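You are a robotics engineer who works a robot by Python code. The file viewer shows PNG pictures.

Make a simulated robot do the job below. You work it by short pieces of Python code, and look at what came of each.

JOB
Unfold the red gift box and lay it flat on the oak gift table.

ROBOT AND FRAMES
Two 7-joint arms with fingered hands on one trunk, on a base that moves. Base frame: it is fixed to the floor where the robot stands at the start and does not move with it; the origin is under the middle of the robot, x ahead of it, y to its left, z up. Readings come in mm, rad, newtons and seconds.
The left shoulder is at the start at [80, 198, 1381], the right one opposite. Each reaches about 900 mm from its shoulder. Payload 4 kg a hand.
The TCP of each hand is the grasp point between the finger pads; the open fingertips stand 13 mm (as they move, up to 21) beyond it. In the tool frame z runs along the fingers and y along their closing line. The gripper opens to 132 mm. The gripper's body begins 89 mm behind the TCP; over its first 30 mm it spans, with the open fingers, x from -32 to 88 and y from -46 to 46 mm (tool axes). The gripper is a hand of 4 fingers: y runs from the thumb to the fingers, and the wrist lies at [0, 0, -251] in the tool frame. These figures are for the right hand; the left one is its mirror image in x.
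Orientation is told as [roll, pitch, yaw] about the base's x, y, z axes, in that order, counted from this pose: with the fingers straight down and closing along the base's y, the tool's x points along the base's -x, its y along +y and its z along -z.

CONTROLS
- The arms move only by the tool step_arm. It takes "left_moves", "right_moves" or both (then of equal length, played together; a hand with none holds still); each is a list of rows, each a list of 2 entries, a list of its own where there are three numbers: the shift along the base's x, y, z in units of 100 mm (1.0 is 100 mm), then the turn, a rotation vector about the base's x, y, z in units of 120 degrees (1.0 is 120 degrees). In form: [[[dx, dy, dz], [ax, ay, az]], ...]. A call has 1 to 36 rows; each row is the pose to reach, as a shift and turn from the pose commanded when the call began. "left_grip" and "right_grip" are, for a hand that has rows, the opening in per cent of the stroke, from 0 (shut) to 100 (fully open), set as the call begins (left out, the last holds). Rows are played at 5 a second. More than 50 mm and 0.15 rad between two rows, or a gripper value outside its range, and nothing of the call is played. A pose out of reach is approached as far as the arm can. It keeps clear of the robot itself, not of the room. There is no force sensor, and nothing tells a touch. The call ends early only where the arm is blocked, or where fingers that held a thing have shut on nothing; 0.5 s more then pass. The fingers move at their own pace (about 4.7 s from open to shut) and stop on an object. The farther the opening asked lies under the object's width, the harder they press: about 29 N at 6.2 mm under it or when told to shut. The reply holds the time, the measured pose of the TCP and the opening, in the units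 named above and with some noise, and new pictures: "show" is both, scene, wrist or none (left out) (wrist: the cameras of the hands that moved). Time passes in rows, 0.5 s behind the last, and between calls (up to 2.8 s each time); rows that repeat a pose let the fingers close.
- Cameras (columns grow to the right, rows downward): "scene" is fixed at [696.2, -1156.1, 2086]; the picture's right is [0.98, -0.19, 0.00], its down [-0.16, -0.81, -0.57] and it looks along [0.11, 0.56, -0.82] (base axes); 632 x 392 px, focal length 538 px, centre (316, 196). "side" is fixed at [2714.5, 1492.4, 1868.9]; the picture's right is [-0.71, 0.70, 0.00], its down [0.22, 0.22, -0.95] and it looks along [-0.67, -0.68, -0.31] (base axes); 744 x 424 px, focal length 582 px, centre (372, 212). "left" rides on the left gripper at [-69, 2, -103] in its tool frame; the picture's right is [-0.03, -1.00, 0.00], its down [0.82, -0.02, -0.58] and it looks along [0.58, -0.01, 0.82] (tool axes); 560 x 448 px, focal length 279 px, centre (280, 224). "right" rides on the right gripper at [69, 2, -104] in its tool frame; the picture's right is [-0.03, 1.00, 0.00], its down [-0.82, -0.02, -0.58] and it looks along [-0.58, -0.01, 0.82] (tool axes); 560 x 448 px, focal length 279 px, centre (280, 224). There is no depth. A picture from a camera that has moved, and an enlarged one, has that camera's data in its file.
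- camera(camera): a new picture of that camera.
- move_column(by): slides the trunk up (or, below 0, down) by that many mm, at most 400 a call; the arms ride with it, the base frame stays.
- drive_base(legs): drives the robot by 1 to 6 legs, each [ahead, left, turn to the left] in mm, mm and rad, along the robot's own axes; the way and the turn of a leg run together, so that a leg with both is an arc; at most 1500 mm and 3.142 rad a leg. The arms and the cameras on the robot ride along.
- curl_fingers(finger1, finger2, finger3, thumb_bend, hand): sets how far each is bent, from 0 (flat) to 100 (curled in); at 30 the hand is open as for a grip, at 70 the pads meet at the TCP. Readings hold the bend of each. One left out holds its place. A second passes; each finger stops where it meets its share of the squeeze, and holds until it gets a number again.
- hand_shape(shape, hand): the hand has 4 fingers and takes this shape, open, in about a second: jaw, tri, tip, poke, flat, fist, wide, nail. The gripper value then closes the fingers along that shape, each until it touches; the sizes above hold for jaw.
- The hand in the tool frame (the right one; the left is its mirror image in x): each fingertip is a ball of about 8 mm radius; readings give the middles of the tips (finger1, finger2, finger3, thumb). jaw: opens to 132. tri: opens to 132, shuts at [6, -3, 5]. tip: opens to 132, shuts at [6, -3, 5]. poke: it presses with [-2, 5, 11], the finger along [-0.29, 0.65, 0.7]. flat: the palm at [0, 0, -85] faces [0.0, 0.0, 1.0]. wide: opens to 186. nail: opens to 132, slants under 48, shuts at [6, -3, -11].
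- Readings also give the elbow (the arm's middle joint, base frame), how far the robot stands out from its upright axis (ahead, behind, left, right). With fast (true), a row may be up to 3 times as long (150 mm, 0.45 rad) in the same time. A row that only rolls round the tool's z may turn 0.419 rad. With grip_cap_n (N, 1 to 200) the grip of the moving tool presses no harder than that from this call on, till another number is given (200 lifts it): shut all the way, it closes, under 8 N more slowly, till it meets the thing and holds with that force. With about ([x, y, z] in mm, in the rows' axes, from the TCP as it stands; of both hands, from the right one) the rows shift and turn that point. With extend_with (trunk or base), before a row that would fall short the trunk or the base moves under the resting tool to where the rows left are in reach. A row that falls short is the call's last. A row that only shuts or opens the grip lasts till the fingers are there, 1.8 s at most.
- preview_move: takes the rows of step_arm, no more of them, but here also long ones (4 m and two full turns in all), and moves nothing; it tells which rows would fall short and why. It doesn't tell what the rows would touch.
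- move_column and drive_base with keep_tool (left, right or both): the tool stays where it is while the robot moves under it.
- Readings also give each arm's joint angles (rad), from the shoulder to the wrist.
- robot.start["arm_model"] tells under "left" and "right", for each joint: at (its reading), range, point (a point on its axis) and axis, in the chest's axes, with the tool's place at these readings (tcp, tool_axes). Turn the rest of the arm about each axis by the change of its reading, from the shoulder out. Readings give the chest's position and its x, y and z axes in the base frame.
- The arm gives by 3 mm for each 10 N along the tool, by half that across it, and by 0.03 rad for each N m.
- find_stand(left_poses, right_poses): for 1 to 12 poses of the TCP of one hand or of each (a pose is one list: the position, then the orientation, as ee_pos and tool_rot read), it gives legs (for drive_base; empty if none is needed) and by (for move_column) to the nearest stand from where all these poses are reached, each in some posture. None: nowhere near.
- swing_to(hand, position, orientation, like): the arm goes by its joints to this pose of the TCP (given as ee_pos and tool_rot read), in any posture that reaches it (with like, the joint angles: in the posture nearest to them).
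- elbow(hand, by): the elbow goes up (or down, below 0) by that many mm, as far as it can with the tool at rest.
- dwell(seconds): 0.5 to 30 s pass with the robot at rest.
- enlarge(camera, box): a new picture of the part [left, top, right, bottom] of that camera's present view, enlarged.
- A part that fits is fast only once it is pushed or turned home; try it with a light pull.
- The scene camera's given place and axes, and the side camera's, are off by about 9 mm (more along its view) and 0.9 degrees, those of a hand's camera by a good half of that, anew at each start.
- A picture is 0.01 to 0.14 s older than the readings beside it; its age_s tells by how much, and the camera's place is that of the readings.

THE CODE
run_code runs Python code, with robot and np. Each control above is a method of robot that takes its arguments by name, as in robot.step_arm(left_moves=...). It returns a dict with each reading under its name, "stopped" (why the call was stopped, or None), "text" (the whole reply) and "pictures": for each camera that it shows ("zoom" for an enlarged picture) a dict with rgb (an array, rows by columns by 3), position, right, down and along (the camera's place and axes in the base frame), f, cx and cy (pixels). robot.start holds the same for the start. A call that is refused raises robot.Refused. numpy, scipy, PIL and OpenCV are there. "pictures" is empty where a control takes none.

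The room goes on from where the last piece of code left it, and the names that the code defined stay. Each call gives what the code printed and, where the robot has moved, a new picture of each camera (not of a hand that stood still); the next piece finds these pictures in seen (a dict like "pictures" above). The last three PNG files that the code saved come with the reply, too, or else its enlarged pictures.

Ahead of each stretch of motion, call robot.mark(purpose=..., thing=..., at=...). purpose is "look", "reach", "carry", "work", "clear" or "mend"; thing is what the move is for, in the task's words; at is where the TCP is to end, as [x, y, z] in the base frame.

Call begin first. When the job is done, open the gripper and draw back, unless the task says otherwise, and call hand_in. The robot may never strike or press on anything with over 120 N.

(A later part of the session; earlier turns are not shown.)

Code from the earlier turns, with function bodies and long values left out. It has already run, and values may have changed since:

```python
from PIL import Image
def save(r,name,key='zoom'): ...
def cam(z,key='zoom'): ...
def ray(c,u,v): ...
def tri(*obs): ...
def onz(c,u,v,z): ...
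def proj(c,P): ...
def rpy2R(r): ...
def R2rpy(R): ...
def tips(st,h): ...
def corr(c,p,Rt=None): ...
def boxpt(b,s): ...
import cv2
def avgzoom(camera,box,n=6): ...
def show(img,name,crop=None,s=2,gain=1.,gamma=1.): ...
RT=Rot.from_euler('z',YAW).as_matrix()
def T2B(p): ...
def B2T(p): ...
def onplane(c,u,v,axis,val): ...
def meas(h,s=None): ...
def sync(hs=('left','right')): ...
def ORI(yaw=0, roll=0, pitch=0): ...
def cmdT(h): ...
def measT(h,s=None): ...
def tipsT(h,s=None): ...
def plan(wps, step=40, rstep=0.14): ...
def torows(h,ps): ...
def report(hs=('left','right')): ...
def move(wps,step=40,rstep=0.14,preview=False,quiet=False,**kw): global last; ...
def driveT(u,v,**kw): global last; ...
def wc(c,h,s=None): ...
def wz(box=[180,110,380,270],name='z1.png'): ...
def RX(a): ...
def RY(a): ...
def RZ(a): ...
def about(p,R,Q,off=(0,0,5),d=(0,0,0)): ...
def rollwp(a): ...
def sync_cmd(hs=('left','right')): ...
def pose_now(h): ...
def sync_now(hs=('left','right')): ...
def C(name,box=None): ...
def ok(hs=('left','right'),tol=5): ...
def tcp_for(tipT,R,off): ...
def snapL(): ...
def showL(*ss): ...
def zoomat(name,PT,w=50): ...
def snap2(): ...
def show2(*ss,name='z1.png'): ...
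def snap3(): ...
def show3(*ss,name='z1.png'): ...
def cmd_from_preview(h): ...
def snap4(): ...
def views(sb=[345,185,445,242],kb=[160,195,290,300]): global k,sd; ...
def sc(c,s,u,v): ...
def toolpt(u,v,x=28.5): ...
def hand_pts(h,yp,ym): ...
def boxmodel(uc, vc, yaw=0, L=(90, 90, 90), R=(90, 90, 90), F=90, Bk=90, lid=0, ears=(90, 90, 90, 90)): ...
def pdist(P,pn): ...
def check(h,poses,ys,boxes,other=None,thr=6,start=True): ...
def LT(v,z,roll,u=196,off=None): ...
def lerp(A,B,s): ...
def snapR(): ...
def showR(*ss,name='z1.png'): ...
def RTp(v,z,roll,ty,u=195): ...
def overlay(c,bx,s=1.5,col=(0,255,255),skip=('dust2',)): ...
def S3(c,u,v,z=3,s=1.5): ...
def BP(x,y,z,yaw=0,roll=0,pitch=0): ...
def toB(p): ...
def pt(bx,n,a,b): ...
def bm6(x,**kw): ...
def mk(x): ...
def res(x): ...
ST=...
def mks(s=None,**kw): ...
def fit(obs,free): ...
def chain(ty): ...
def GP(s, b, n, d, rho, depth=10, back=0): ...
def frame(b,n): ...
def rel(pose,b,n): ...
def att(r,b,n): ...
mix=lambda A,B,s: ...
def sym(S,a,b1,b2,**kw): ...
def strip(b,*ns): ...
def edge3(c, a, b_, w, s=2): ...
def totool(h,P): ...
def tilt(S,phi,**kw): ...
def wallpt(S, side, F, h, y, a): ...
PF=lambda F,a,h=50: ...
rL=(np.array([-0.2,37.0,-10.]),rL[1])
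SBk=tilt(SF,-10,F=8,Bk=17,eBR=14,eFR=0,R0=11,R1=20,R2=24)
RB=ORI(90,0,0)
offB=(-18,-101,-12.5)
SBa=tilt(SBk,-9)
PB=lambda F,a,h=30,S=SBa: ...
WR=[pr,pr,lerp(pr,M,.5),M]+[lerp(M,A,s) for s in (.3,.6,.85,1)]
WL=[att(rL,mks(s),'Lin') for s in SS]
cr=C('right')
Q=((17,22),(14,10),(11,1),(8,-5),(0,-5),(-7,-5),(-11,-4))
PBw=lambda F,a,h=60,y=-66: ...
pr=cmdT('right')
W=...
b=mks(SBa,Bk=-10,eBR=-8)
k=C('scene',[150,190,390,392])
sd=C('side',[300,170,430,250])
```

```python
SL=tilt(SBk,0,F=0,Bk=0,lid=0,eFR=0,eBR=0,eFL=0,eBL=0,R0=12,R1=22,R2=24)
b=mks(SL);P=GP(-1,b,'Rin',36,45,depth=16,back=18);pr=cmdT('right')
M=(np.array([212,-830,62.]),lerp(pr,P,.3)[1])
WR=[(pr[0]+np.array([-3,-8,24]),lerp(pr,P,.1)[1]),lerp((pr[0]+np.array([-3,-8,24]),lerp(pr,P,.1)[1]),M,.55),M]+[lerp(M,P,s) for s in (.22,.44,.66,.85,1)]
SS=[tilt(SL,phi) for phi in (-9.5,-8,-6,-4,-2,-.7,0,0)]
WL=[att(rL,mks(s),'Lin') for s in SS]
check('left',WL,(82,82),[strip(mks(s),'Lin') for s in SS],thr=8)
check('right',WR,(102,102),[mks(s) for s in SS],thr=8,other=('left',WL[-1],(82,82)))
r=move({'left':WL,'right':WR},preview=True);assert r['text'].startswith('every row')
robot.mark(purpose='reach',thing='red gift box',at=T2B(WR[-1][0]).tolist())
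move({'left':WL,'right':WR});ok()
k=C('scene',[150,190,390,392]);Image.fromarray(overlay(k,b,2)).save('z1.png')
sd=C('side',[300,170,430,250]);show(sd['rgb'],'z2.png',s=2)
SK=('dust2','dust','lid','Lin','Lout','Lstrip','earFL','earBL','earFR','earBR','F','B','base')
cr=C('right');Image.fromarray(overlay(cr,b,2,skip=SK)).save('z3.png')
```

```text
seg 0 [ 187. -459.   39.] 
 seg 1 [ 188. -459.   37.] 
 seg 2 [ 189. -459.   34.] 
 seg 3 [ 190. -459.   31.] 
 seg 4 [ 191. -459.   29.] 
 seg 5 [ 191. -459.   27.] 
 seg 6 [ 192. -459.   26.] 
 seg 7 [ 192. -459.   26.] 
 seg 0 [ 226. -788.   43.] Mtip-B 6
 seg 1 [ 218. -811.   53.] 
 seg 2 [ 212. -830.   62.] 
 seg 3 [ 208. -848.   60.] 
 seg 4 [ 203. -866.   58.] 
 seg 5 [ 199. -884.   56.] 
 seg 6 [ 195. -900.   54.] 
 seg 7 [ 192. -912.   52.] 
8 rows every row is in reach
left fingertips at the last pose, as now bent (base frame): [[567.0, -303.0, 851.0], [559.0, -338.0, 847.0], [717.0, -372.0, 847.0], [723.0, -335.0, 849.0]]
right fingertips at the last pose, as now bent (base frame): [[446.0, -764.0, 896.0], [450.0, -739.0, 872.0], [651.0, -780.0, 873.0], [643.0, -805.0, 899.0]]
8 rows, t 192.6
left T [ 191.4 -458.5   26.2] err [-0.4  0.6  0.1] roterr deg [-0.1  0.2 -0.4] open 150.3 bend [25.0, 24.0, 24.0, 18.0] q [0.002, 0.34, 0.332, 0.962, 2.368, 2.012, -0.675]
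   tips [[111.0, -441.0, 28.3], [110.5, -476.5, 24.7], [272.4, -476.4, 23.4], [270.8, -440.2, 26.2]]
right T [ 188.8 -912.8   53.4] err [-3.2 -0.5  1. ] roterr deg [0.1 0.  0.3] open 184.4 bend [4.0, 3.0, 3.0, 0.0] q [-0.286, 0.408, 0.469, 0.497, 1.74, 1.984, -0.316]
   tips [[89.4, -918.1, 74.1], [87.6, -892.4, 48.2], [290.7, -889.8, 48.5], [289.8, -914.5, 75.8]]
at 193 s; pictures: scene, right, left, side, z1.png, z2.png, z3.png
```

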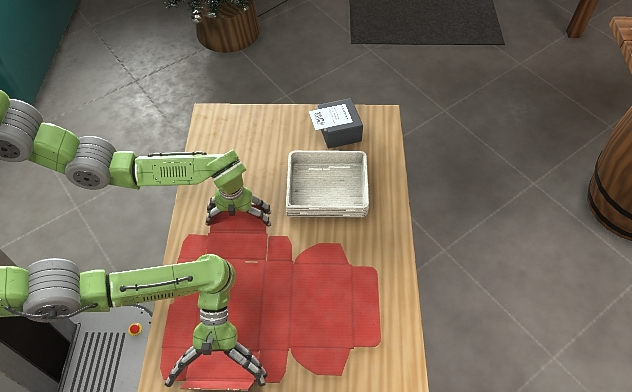

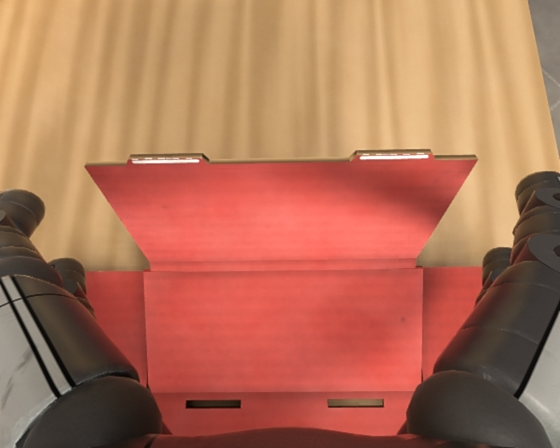

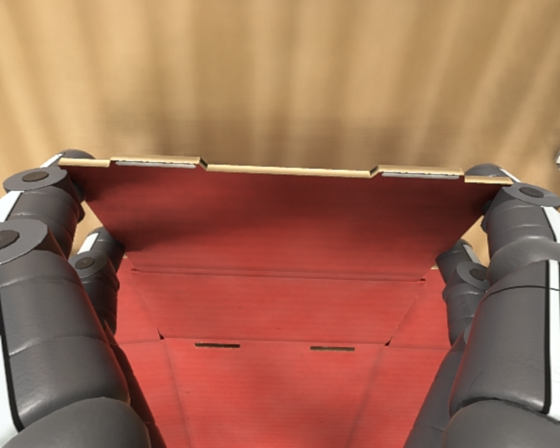

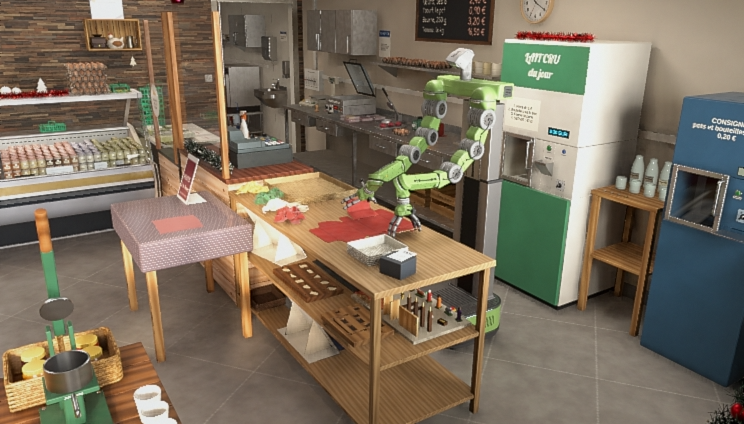

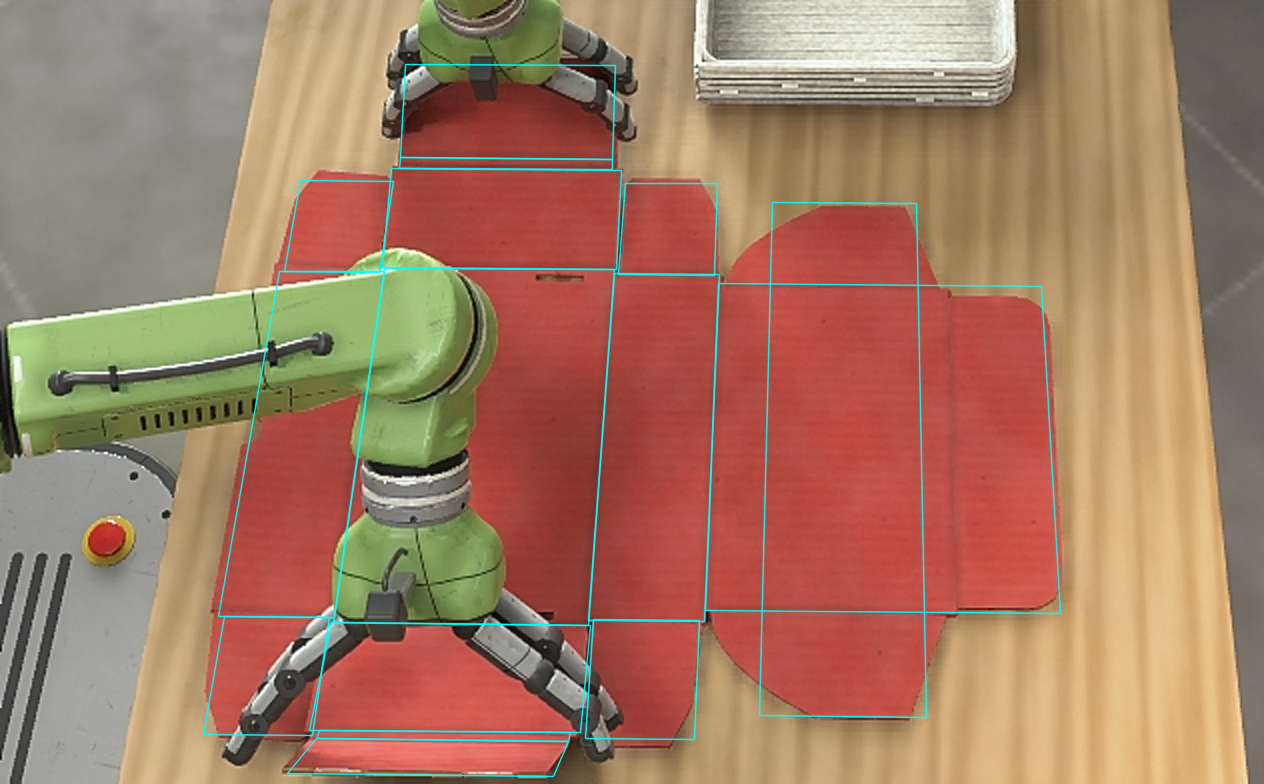

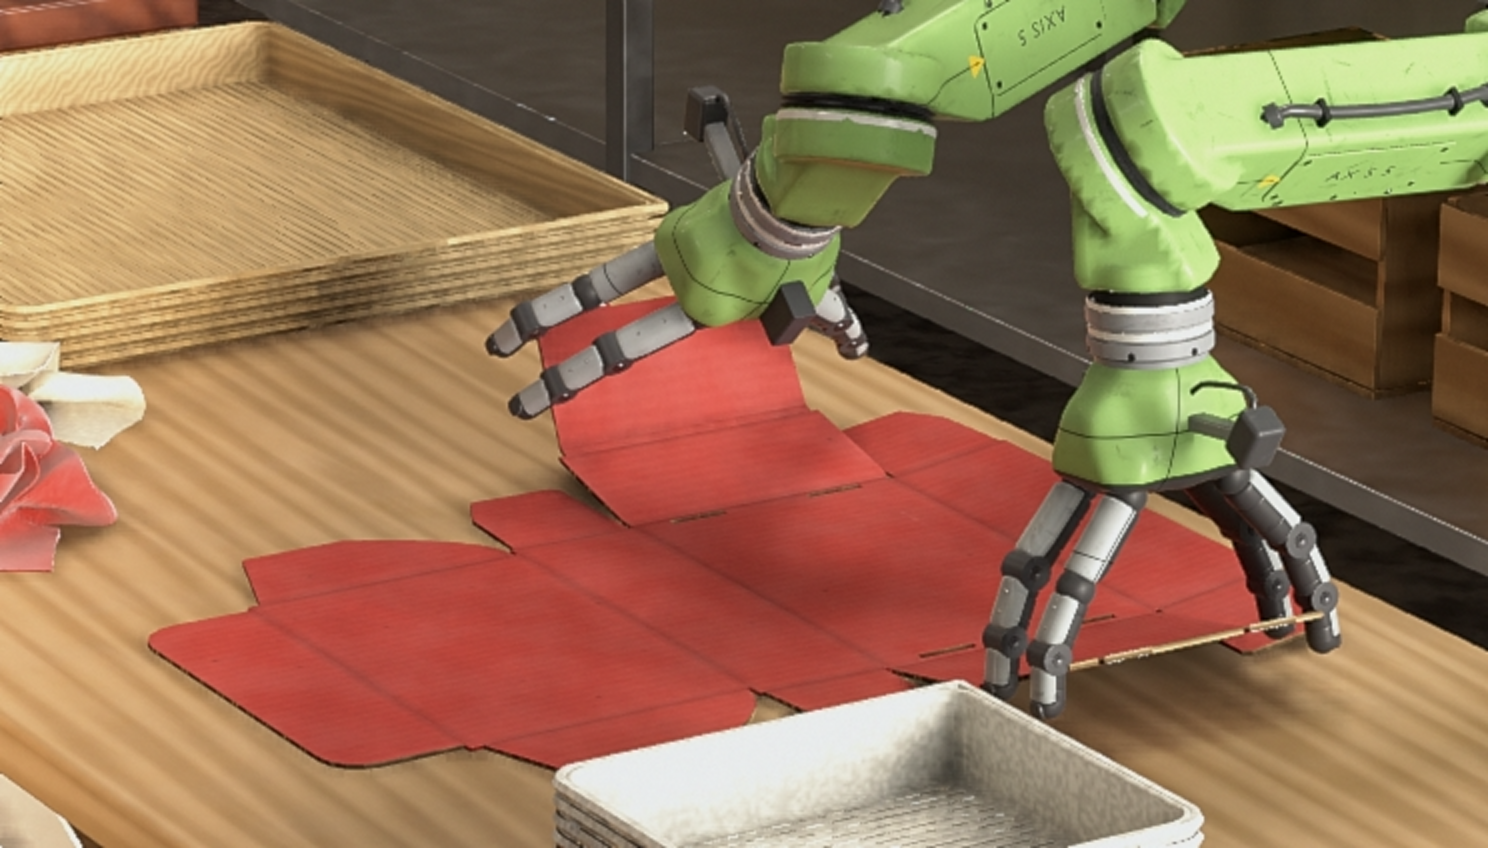

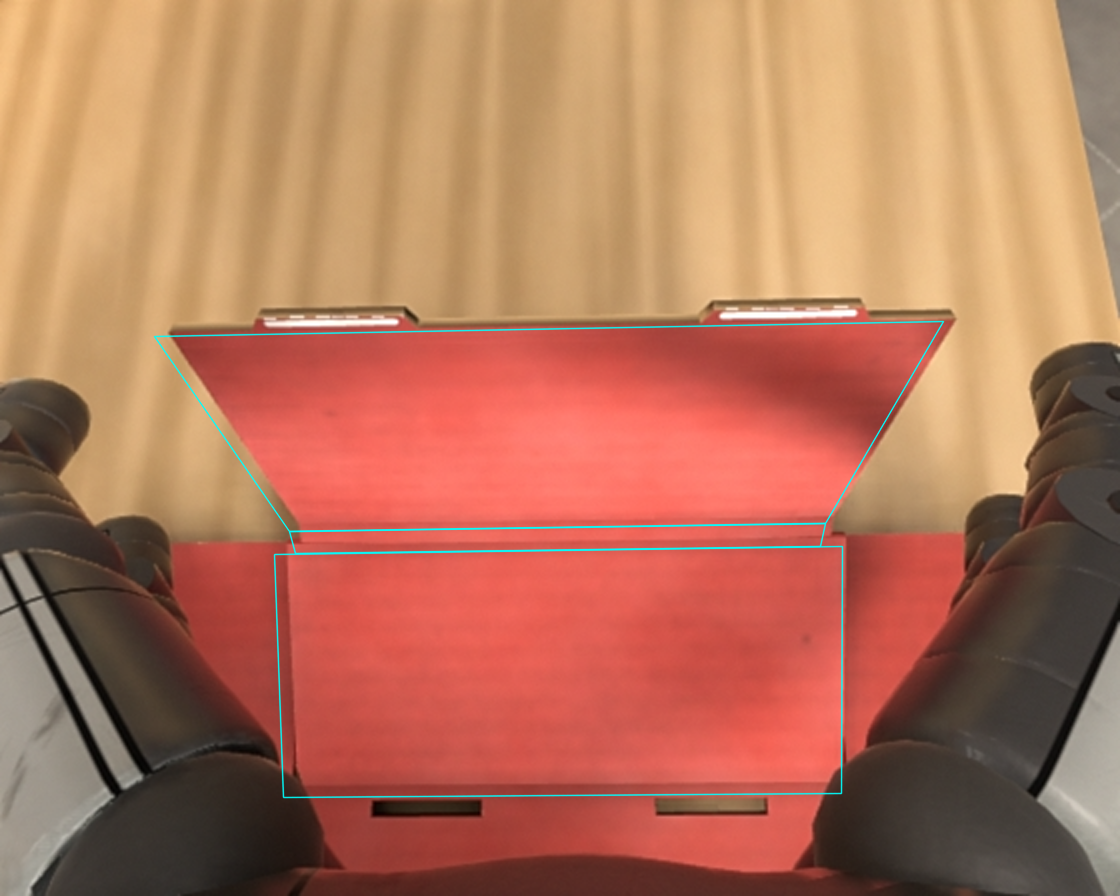

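```python
E0=np.array(edge3(cr,(169,333),(955,318),148));B0=np.array(edge3(cr,(299,527),(833,520),148))
te,tb=totool('right',E0).mean(0),totool('right',B0).mean(0);print(E0.round(1),B0.round(1),te,tb)
pn,Rn=pose_now('right');pn=B2T(pn);Rn=RT.T@Rn
mid=(E0.mean(0)+B0.mean(0))/2;dv=E0.mean(0)-B0.mean(0);al=np.degrees(np.arctan2(dv[2],-dv[1]));print('wall angle',al)
RG=ORI(90,-(al-11));G=(mid-RG@np.array([-2.5,0,-15.]),RG);print(G[0],pn)
robot.mark(purpose='reach',thing='red gift box',at=T2B(G[0]).tolist())
move({'right':[G]},step=10);ok()
move({'right':[G]*5},right_grip=65,grip_cap_n=16)
cr=C('right');show(cr['rgb'],'z3.png',s=2)
sd=C('side',[335,185,385,220]);show(sd['rgb'],'z2.png',s=1.7)
```

```text
[[ 263.5 -930.7   76.5]
 [ 115.5 -930.5   76.4]] [[ 263.5 -895.7   20.1]
 [ 115.5 -895.5   20.1]] [29.1  1.  -5.4] [-35.4   0.8   9.8]
wall angle 58.16871503695483
[ 189.5 -925.8   39.9] [ 190.4 -913.8   52.1]
2 rows, t 193.6
right T [ 186.4 -927.2   39.3] err [-3.1 -1.4 -0.7] roterr deg [0.3 0.  0.4] open 184.4 bend [4.0, 3.0, 3.0, 0.0] q [-0.274, 0.435, 0.407, 0.478, 1.731, 1.936, -0.264]
   tips [[87.0, -931.9, 60.2], [85.2, -907.2, 33.4], [288.3, -904.3, 33.7], [287.3, -928.0, 61.8]]
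5 rows, t 195.6
right T [ 186.3 -925.5   39.4] err [-3.3  0.3 -0.6] roterr deg [ 0.3 -0.2  0.4] open 152.5 bend [26.0, 25.0, 21.0, 16.0] q [-0.274, 0.435, 0.407, 0.48, 1.733, 1.932, -0.262]
   tips [[108.3, -939.2, 52.2], [105.4, -914.6, 25.0], [270.2, -911.2, 27.4], [267.5, -937.2, 52.8]]
at 196 s; pictures: scene, right, side, z3.png, z2.png
```

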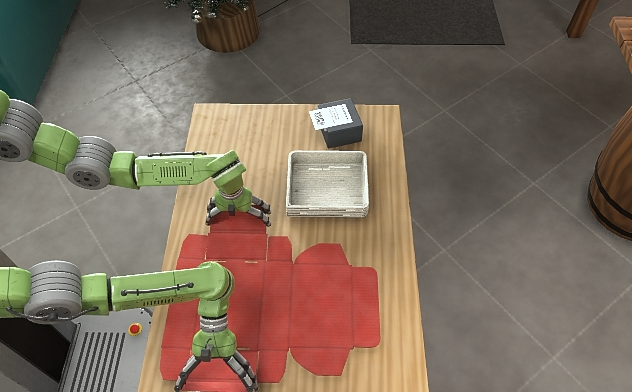

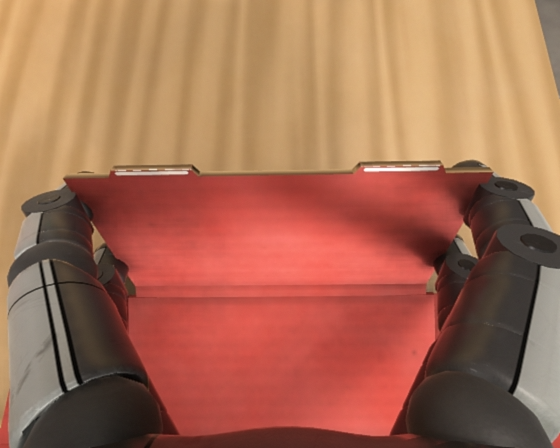

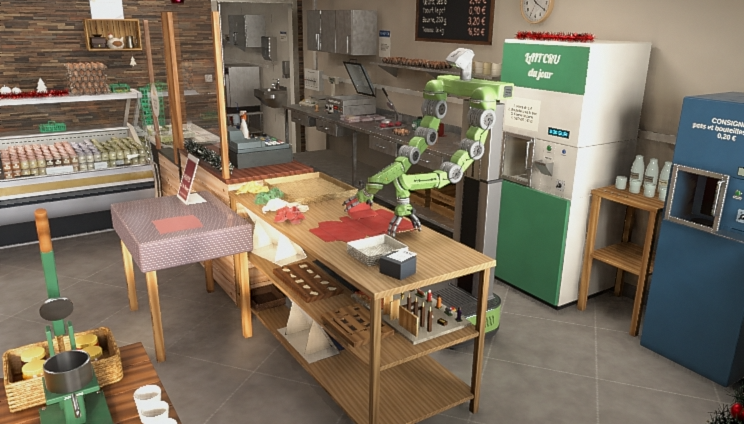

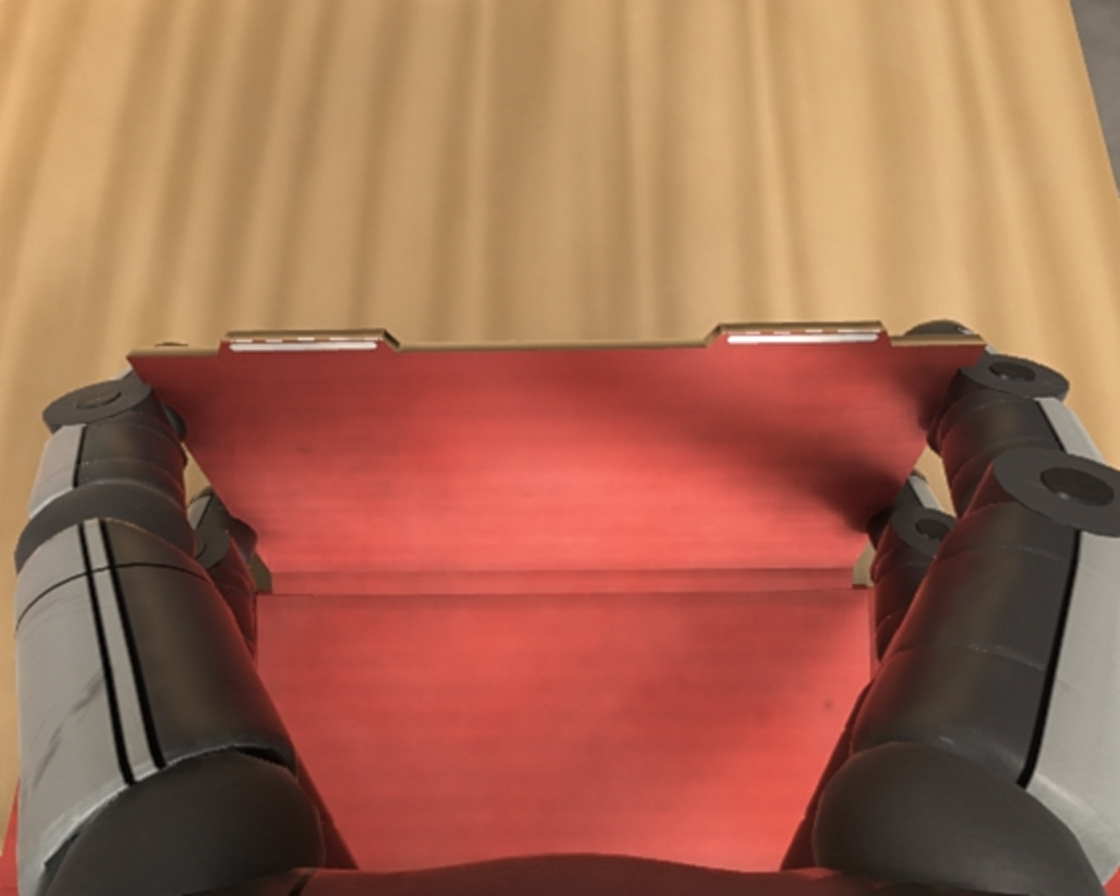

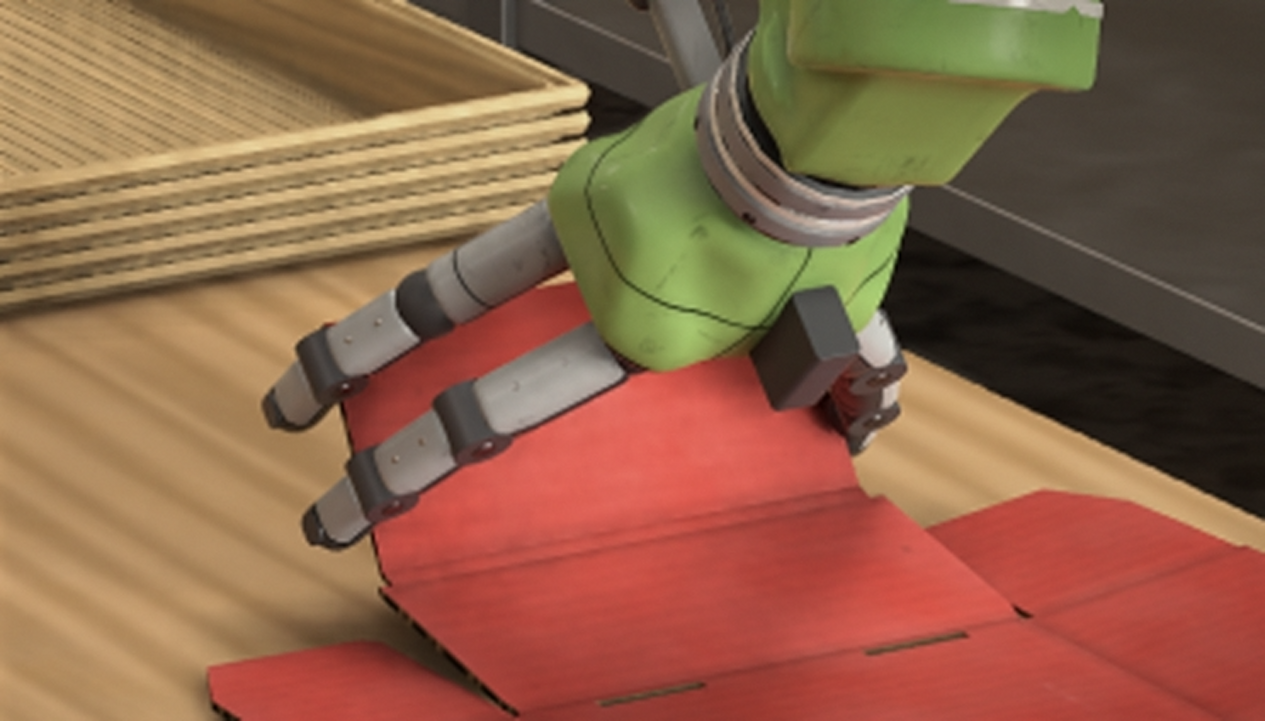

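```python
cl=C('left');show(cl['rgb'],'z1.png',s=2,gamma=0.7)
ER=np.array(edge3(cr,(128,355),(987,345),148));BR=np.array(edge3(cr,(266,573),(853,568),148));AR=np.array(edge3(cr,(271,594),(851,589),148))
print('R',ER.mean(0),BR.mean(0),AR.mean(0),totool('right',ER).mean(0),totool('right',BR).mean(0))
EL=np.array(edge3(cl,(115,327),(1024,362),148));BL=np.array(edge3(cl,(262,539),(852,556),148))
print('L',EL.mean(0),BL.mean(0),totool('left',EL).mean(0),totool('left',BL).mean(0))
print(pt(b,'Lin',.5,0),pt(b,'Lin',.5,1),pt(b,'Rin',.5,0),pt(b,'Rin',.5,1))
for h in ('left','right'): print(B2T(pose_now(h)[0])-cmdT(h)[0])
```

```text
R [ 188.9 -934.8   71.3] [ 189.9 -897.    18.1] [ 189.6 -891.7   15.2] [ 29.2   0.1 -16.3] [-35.5  -1.1  -7.3]
L [ 194.2 -430.2   50.5] [ 192.8 -490.8   28.1] [-30.5  -2.8 -20.4] [32.  -1.8 -4.5]
[ 192.  -497.2   21.5] [ 192.  -435.5   46.4] [ 192.  -894.7   20.5] [ 192.  -929.9   76.9]
[-0.7  0.7  0.9]
[-0.5 -0.8 -1. ]
at 196 s; pictures: z1.png
```

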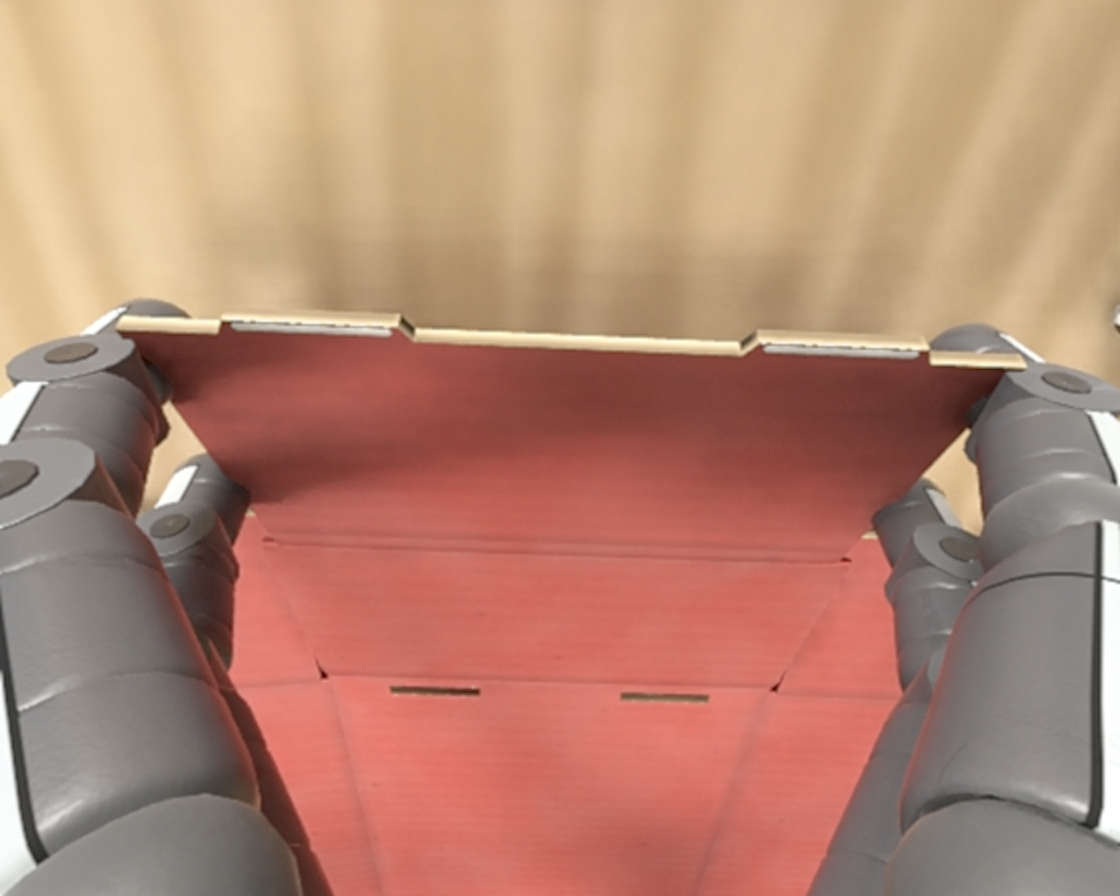

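```python
S0=dict(SL,R0=10,R1=20,R2=25);b=mks(S0)
rL=rel(cmdT('left'),b,'Lin');rR=rel(cmdT('right'),b,'Rin');print(rL[0],rR[0])
SA=sym(S0,26,4,0,z=1.5);SB=sym(S0,45,-8,-34,z=2)
SS=[mix(S0,SA,s) for s in (.12,.3,.53,.77,1)]+[mix(SA,SB,s) for s in np.linspace(0,1,8)[1:]]
WL=[att(rL,mks(s),'Lin') for s in SS];WR=[att(rR,mks(s),'Rin') for s in SS]
check('left',WL,(82,82),[strip(mks(s),'Lin') for s in SS],thr=5,other=('right',WR[0],(82,82)))
r=move({'left':WL,'right':WR},preview=True)
assert r['text'].startswith('every row')
robot.mark(purpose='work',thing='red gift box',at=T2B(WR[-1][0]).tolist())
move({'left':WL,'right':WR})
b=mks(SB)
k=C('scene',[150,190,390,392]);show(k['rgb'],'z1.png',s=2)
sd=C('side',[335,185,430,242]);show(sd['rgb'],'z2.png',s=2);Image.fromarray(overlay(sd,b,2)).save('z3.png')
```

```text
[ -0.2  37.  -10. ] [-2.5 35.7 12.1]
 seg 0 [ 192. -460.   29.] 
 seg 1 [ 192. -461.   33.] 
 seg 2 [ 192. -462.   38.] 
 seg 3 [ 192. -464.   43.] 
 seg 4 [ 192. -466.   48.] 
 seg 5 [ 192. -467.   48.] 
 seg 6 [ 192. -468.   49.] 
 seg 7 [ 192. -470.   49.] 
 seg 8 [ 192. -472.   50.] 
 seg 9 [ 192. -474.   50.] 
 seg 10 [ 192. -476.   50.] 
 seg 11 [ 192. -479.   50.] 
12 rows every row is in reach
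left fingertips at the last pose, as now bent (base frame): [[563.0, -323.0, 869.0], [554.0, -357.0, 877.0], [713.0, -391.0, 877.0], [718.0, -356.0, 867.0]]
right fingertips at the last pose, as now bent (base frame): [[462.0, -780.0, 869.0], [468.0, -745.0, 872.0], [628.0, -780.0, 874.0], [618.0, -814.0, 870.0]]
12 rows, t 198.5
left T [ 192.5 -478.7   50.5] err [0.7 0.6 0.3] roterr deg [ 0.   0.3 -0.2] open 149.9 bend [25.0, 24.0, 24.0, 16.0] q [0.126, 0.365, 0.314, 1.004, 2.628, 2.133, -0.829]
   tips [[112.1, -461.7, 47.1], [111.8, -496.5, 55.2], [273.7, -496.3, 53.3], [272.0, -460.4, 43.6]]
right T [ 188.1 -912.4   48.4] err [-1.4 -0.9  0.3] roterr deg [ 0.2 -0.2  0.2] open 146.9 bend [27.0, 25.0, 21.0, 14.0] q [0.11, 0.199, 0.698, 0.721, 2.574, 1.984, -0.764]
   tips [[110.2, -931.1, 45.8], [109.0, -894.8, 48.2], [272.1, -894.1, 52.0], [270.1, -931.2, 47.4]]
at 199 s; pictures: scene, right, left, side, z1.png, z2.png, z3.png
```

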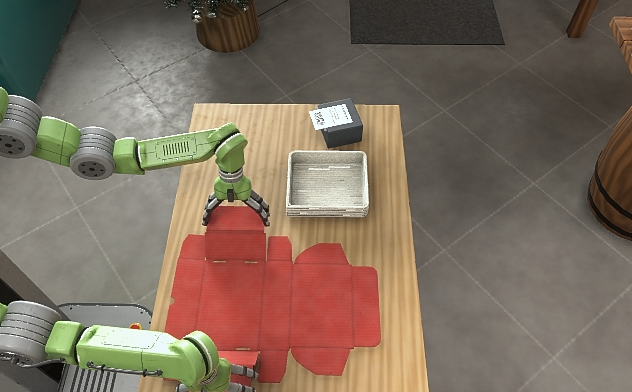

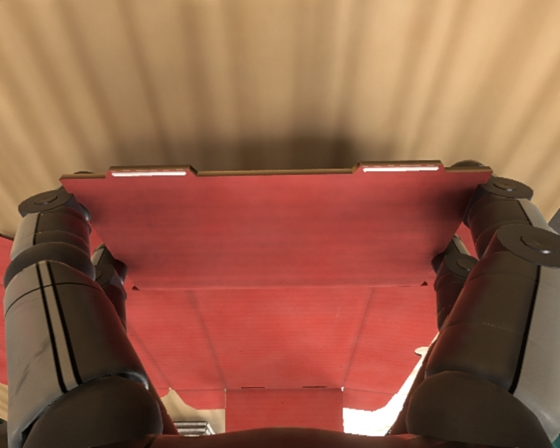

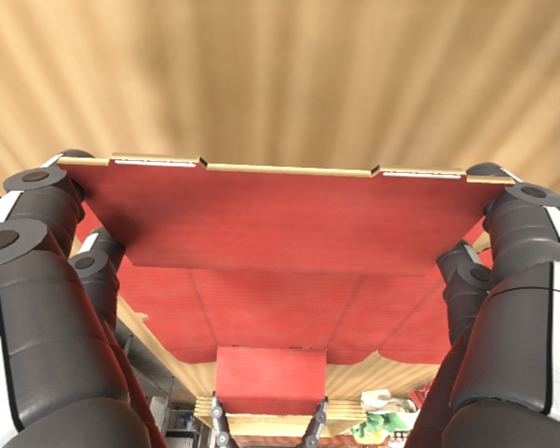

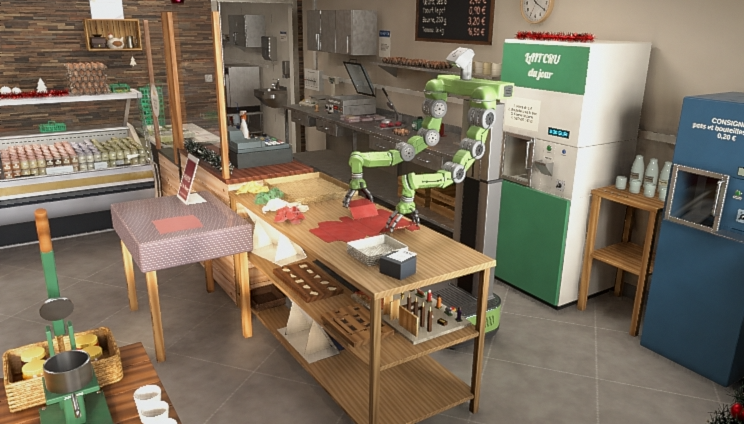

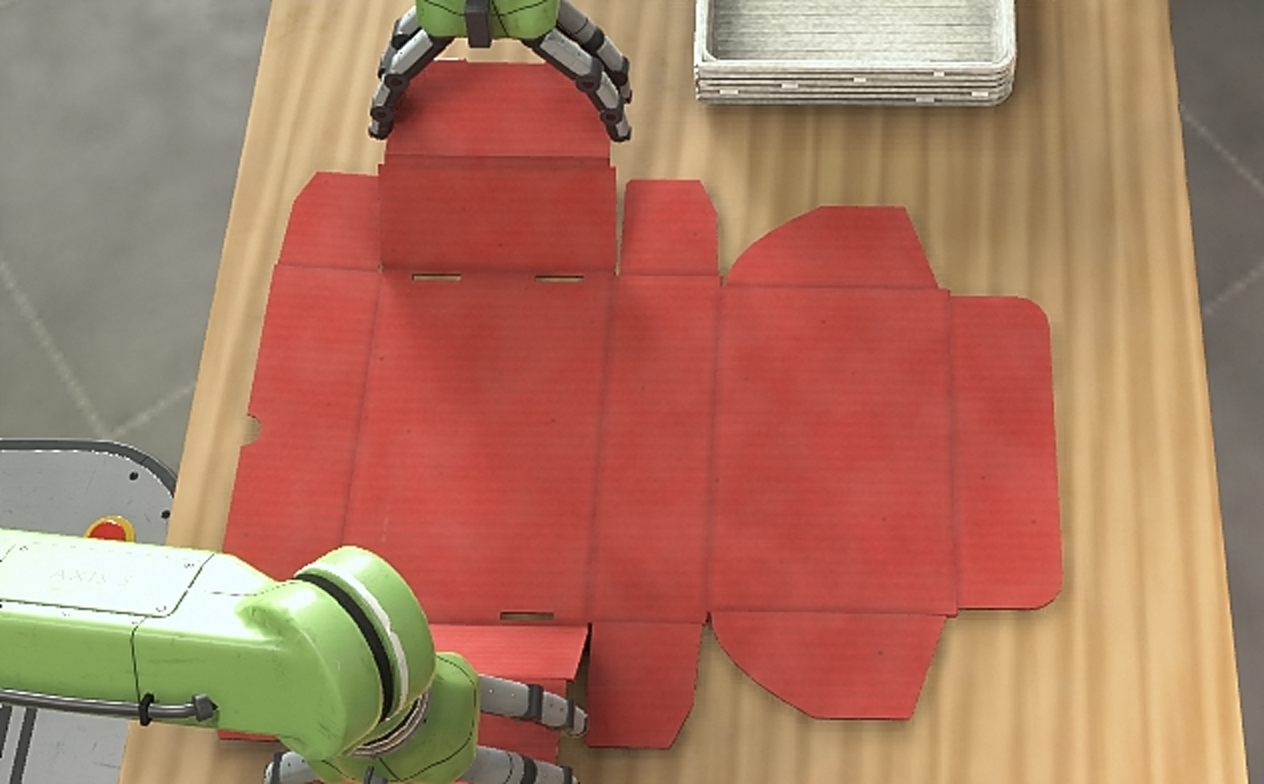

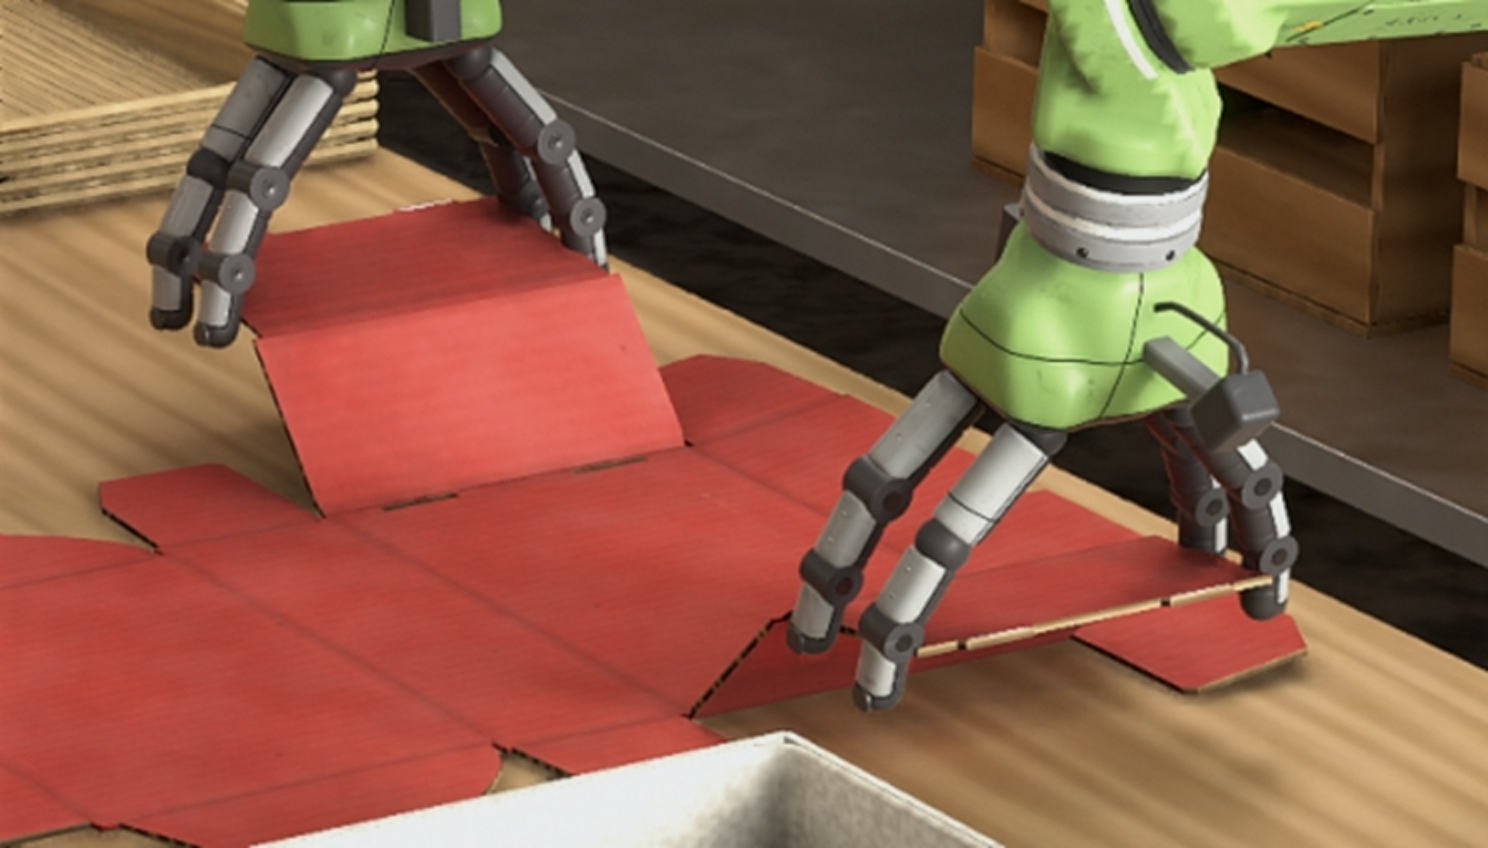

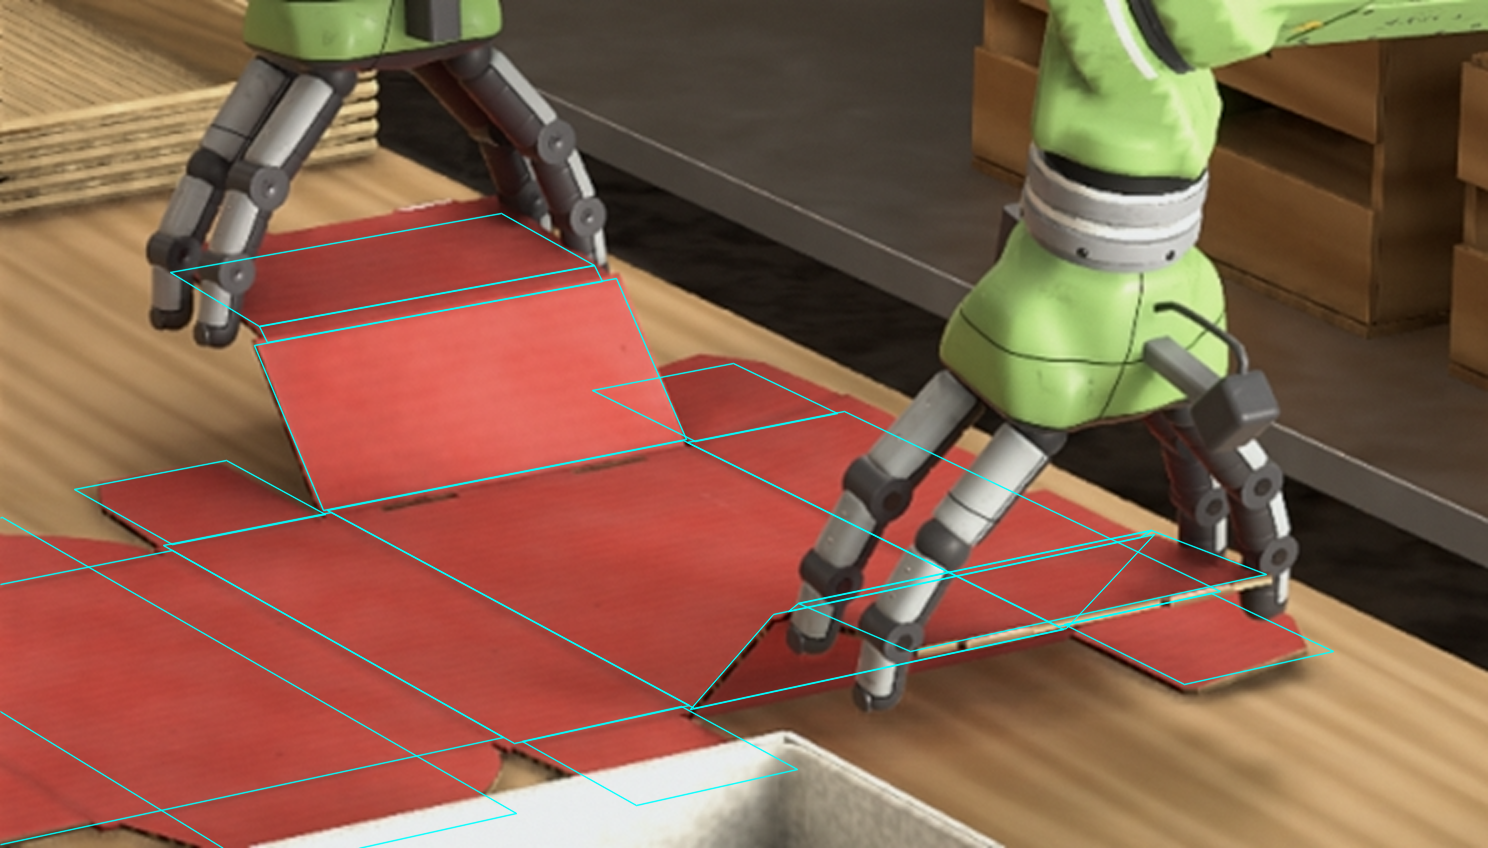

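```python
z1=C('side',[378,218,396,236]);z2=C('side',[346,201,364,219])
a=cv2.resize(np.array(z1['rgb']),(700,700),interpolation=cv2.INTER_CUBIC);c=cv2.resize(np.array(z2['rgb']),(700,700),interpolation=cv2.INTER_CUBIC)
print(z1['rgb'].shape)
show(z1['rgb'],'z1.png',s=1.5,gamma=0.8);show(z2['rgb'],'z2.png',s=1.5,gamma=0.8)
z3=C('scene',[235,345,285,392]);show(z3['rgb'],'z3.png',s=2)
ST.update(SB)
obs=[(k,2,'base',1,1,616,271),(k,2,'base',0,1,383,269),(k,2,'base',1,0,589,624),(k,2,'Lout',0,1,378,165),(k,2,'Lout',1,1,616,167),(k,2,'Rout',1,1,574,679),(k,2,'F',1,1,274,265),(k,2,'earFL',.8,1,317,172),
(sd,2,'base',1,0,324,516),(sd,2,'base',0,0,685,442),(sd,2,'Rout',0,1,620,274),(sd,2,'Rout',1,1,256,340),(sd,2,'base',1,1,692,715),(sd,2,'Lout',1,1,772,621),(sd,2,'Lin',1,1,917,655),(sd,2,'Lin',0,1,1272,579),(sd,2,'Rin',0,1,496,196),(sd,2,'F',0,1,846,394),(sd,2,'earFR',.8,1,704,354),(sd,2,'earFL',.8,1,1305,650),(sd,2,'earFL',0,1,1188,690)]
fit(obs,['u','v','yaw','z','rx','ry','L0','L2','R0','R2','F','eFL','eFR'])
```

```text
(424, 744, 3)
{'u': 191.6, 'v': -696.0, 'yaw': 0.0, 'z': 0.8, 'rx': -0.3, 'ry': 0.1, 'L0': 44.1, 'L2': -31.3, 'R0': 46.0, 'R2': -29.9, 'F': 6.1, 'eFL': -0.3, 'eFR': -0.0} max 3.2 at ('Rin', 0, 1, 496, 196) std 1.1
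at 199 s; pictures: z1.png, z2.png, z3.png
```

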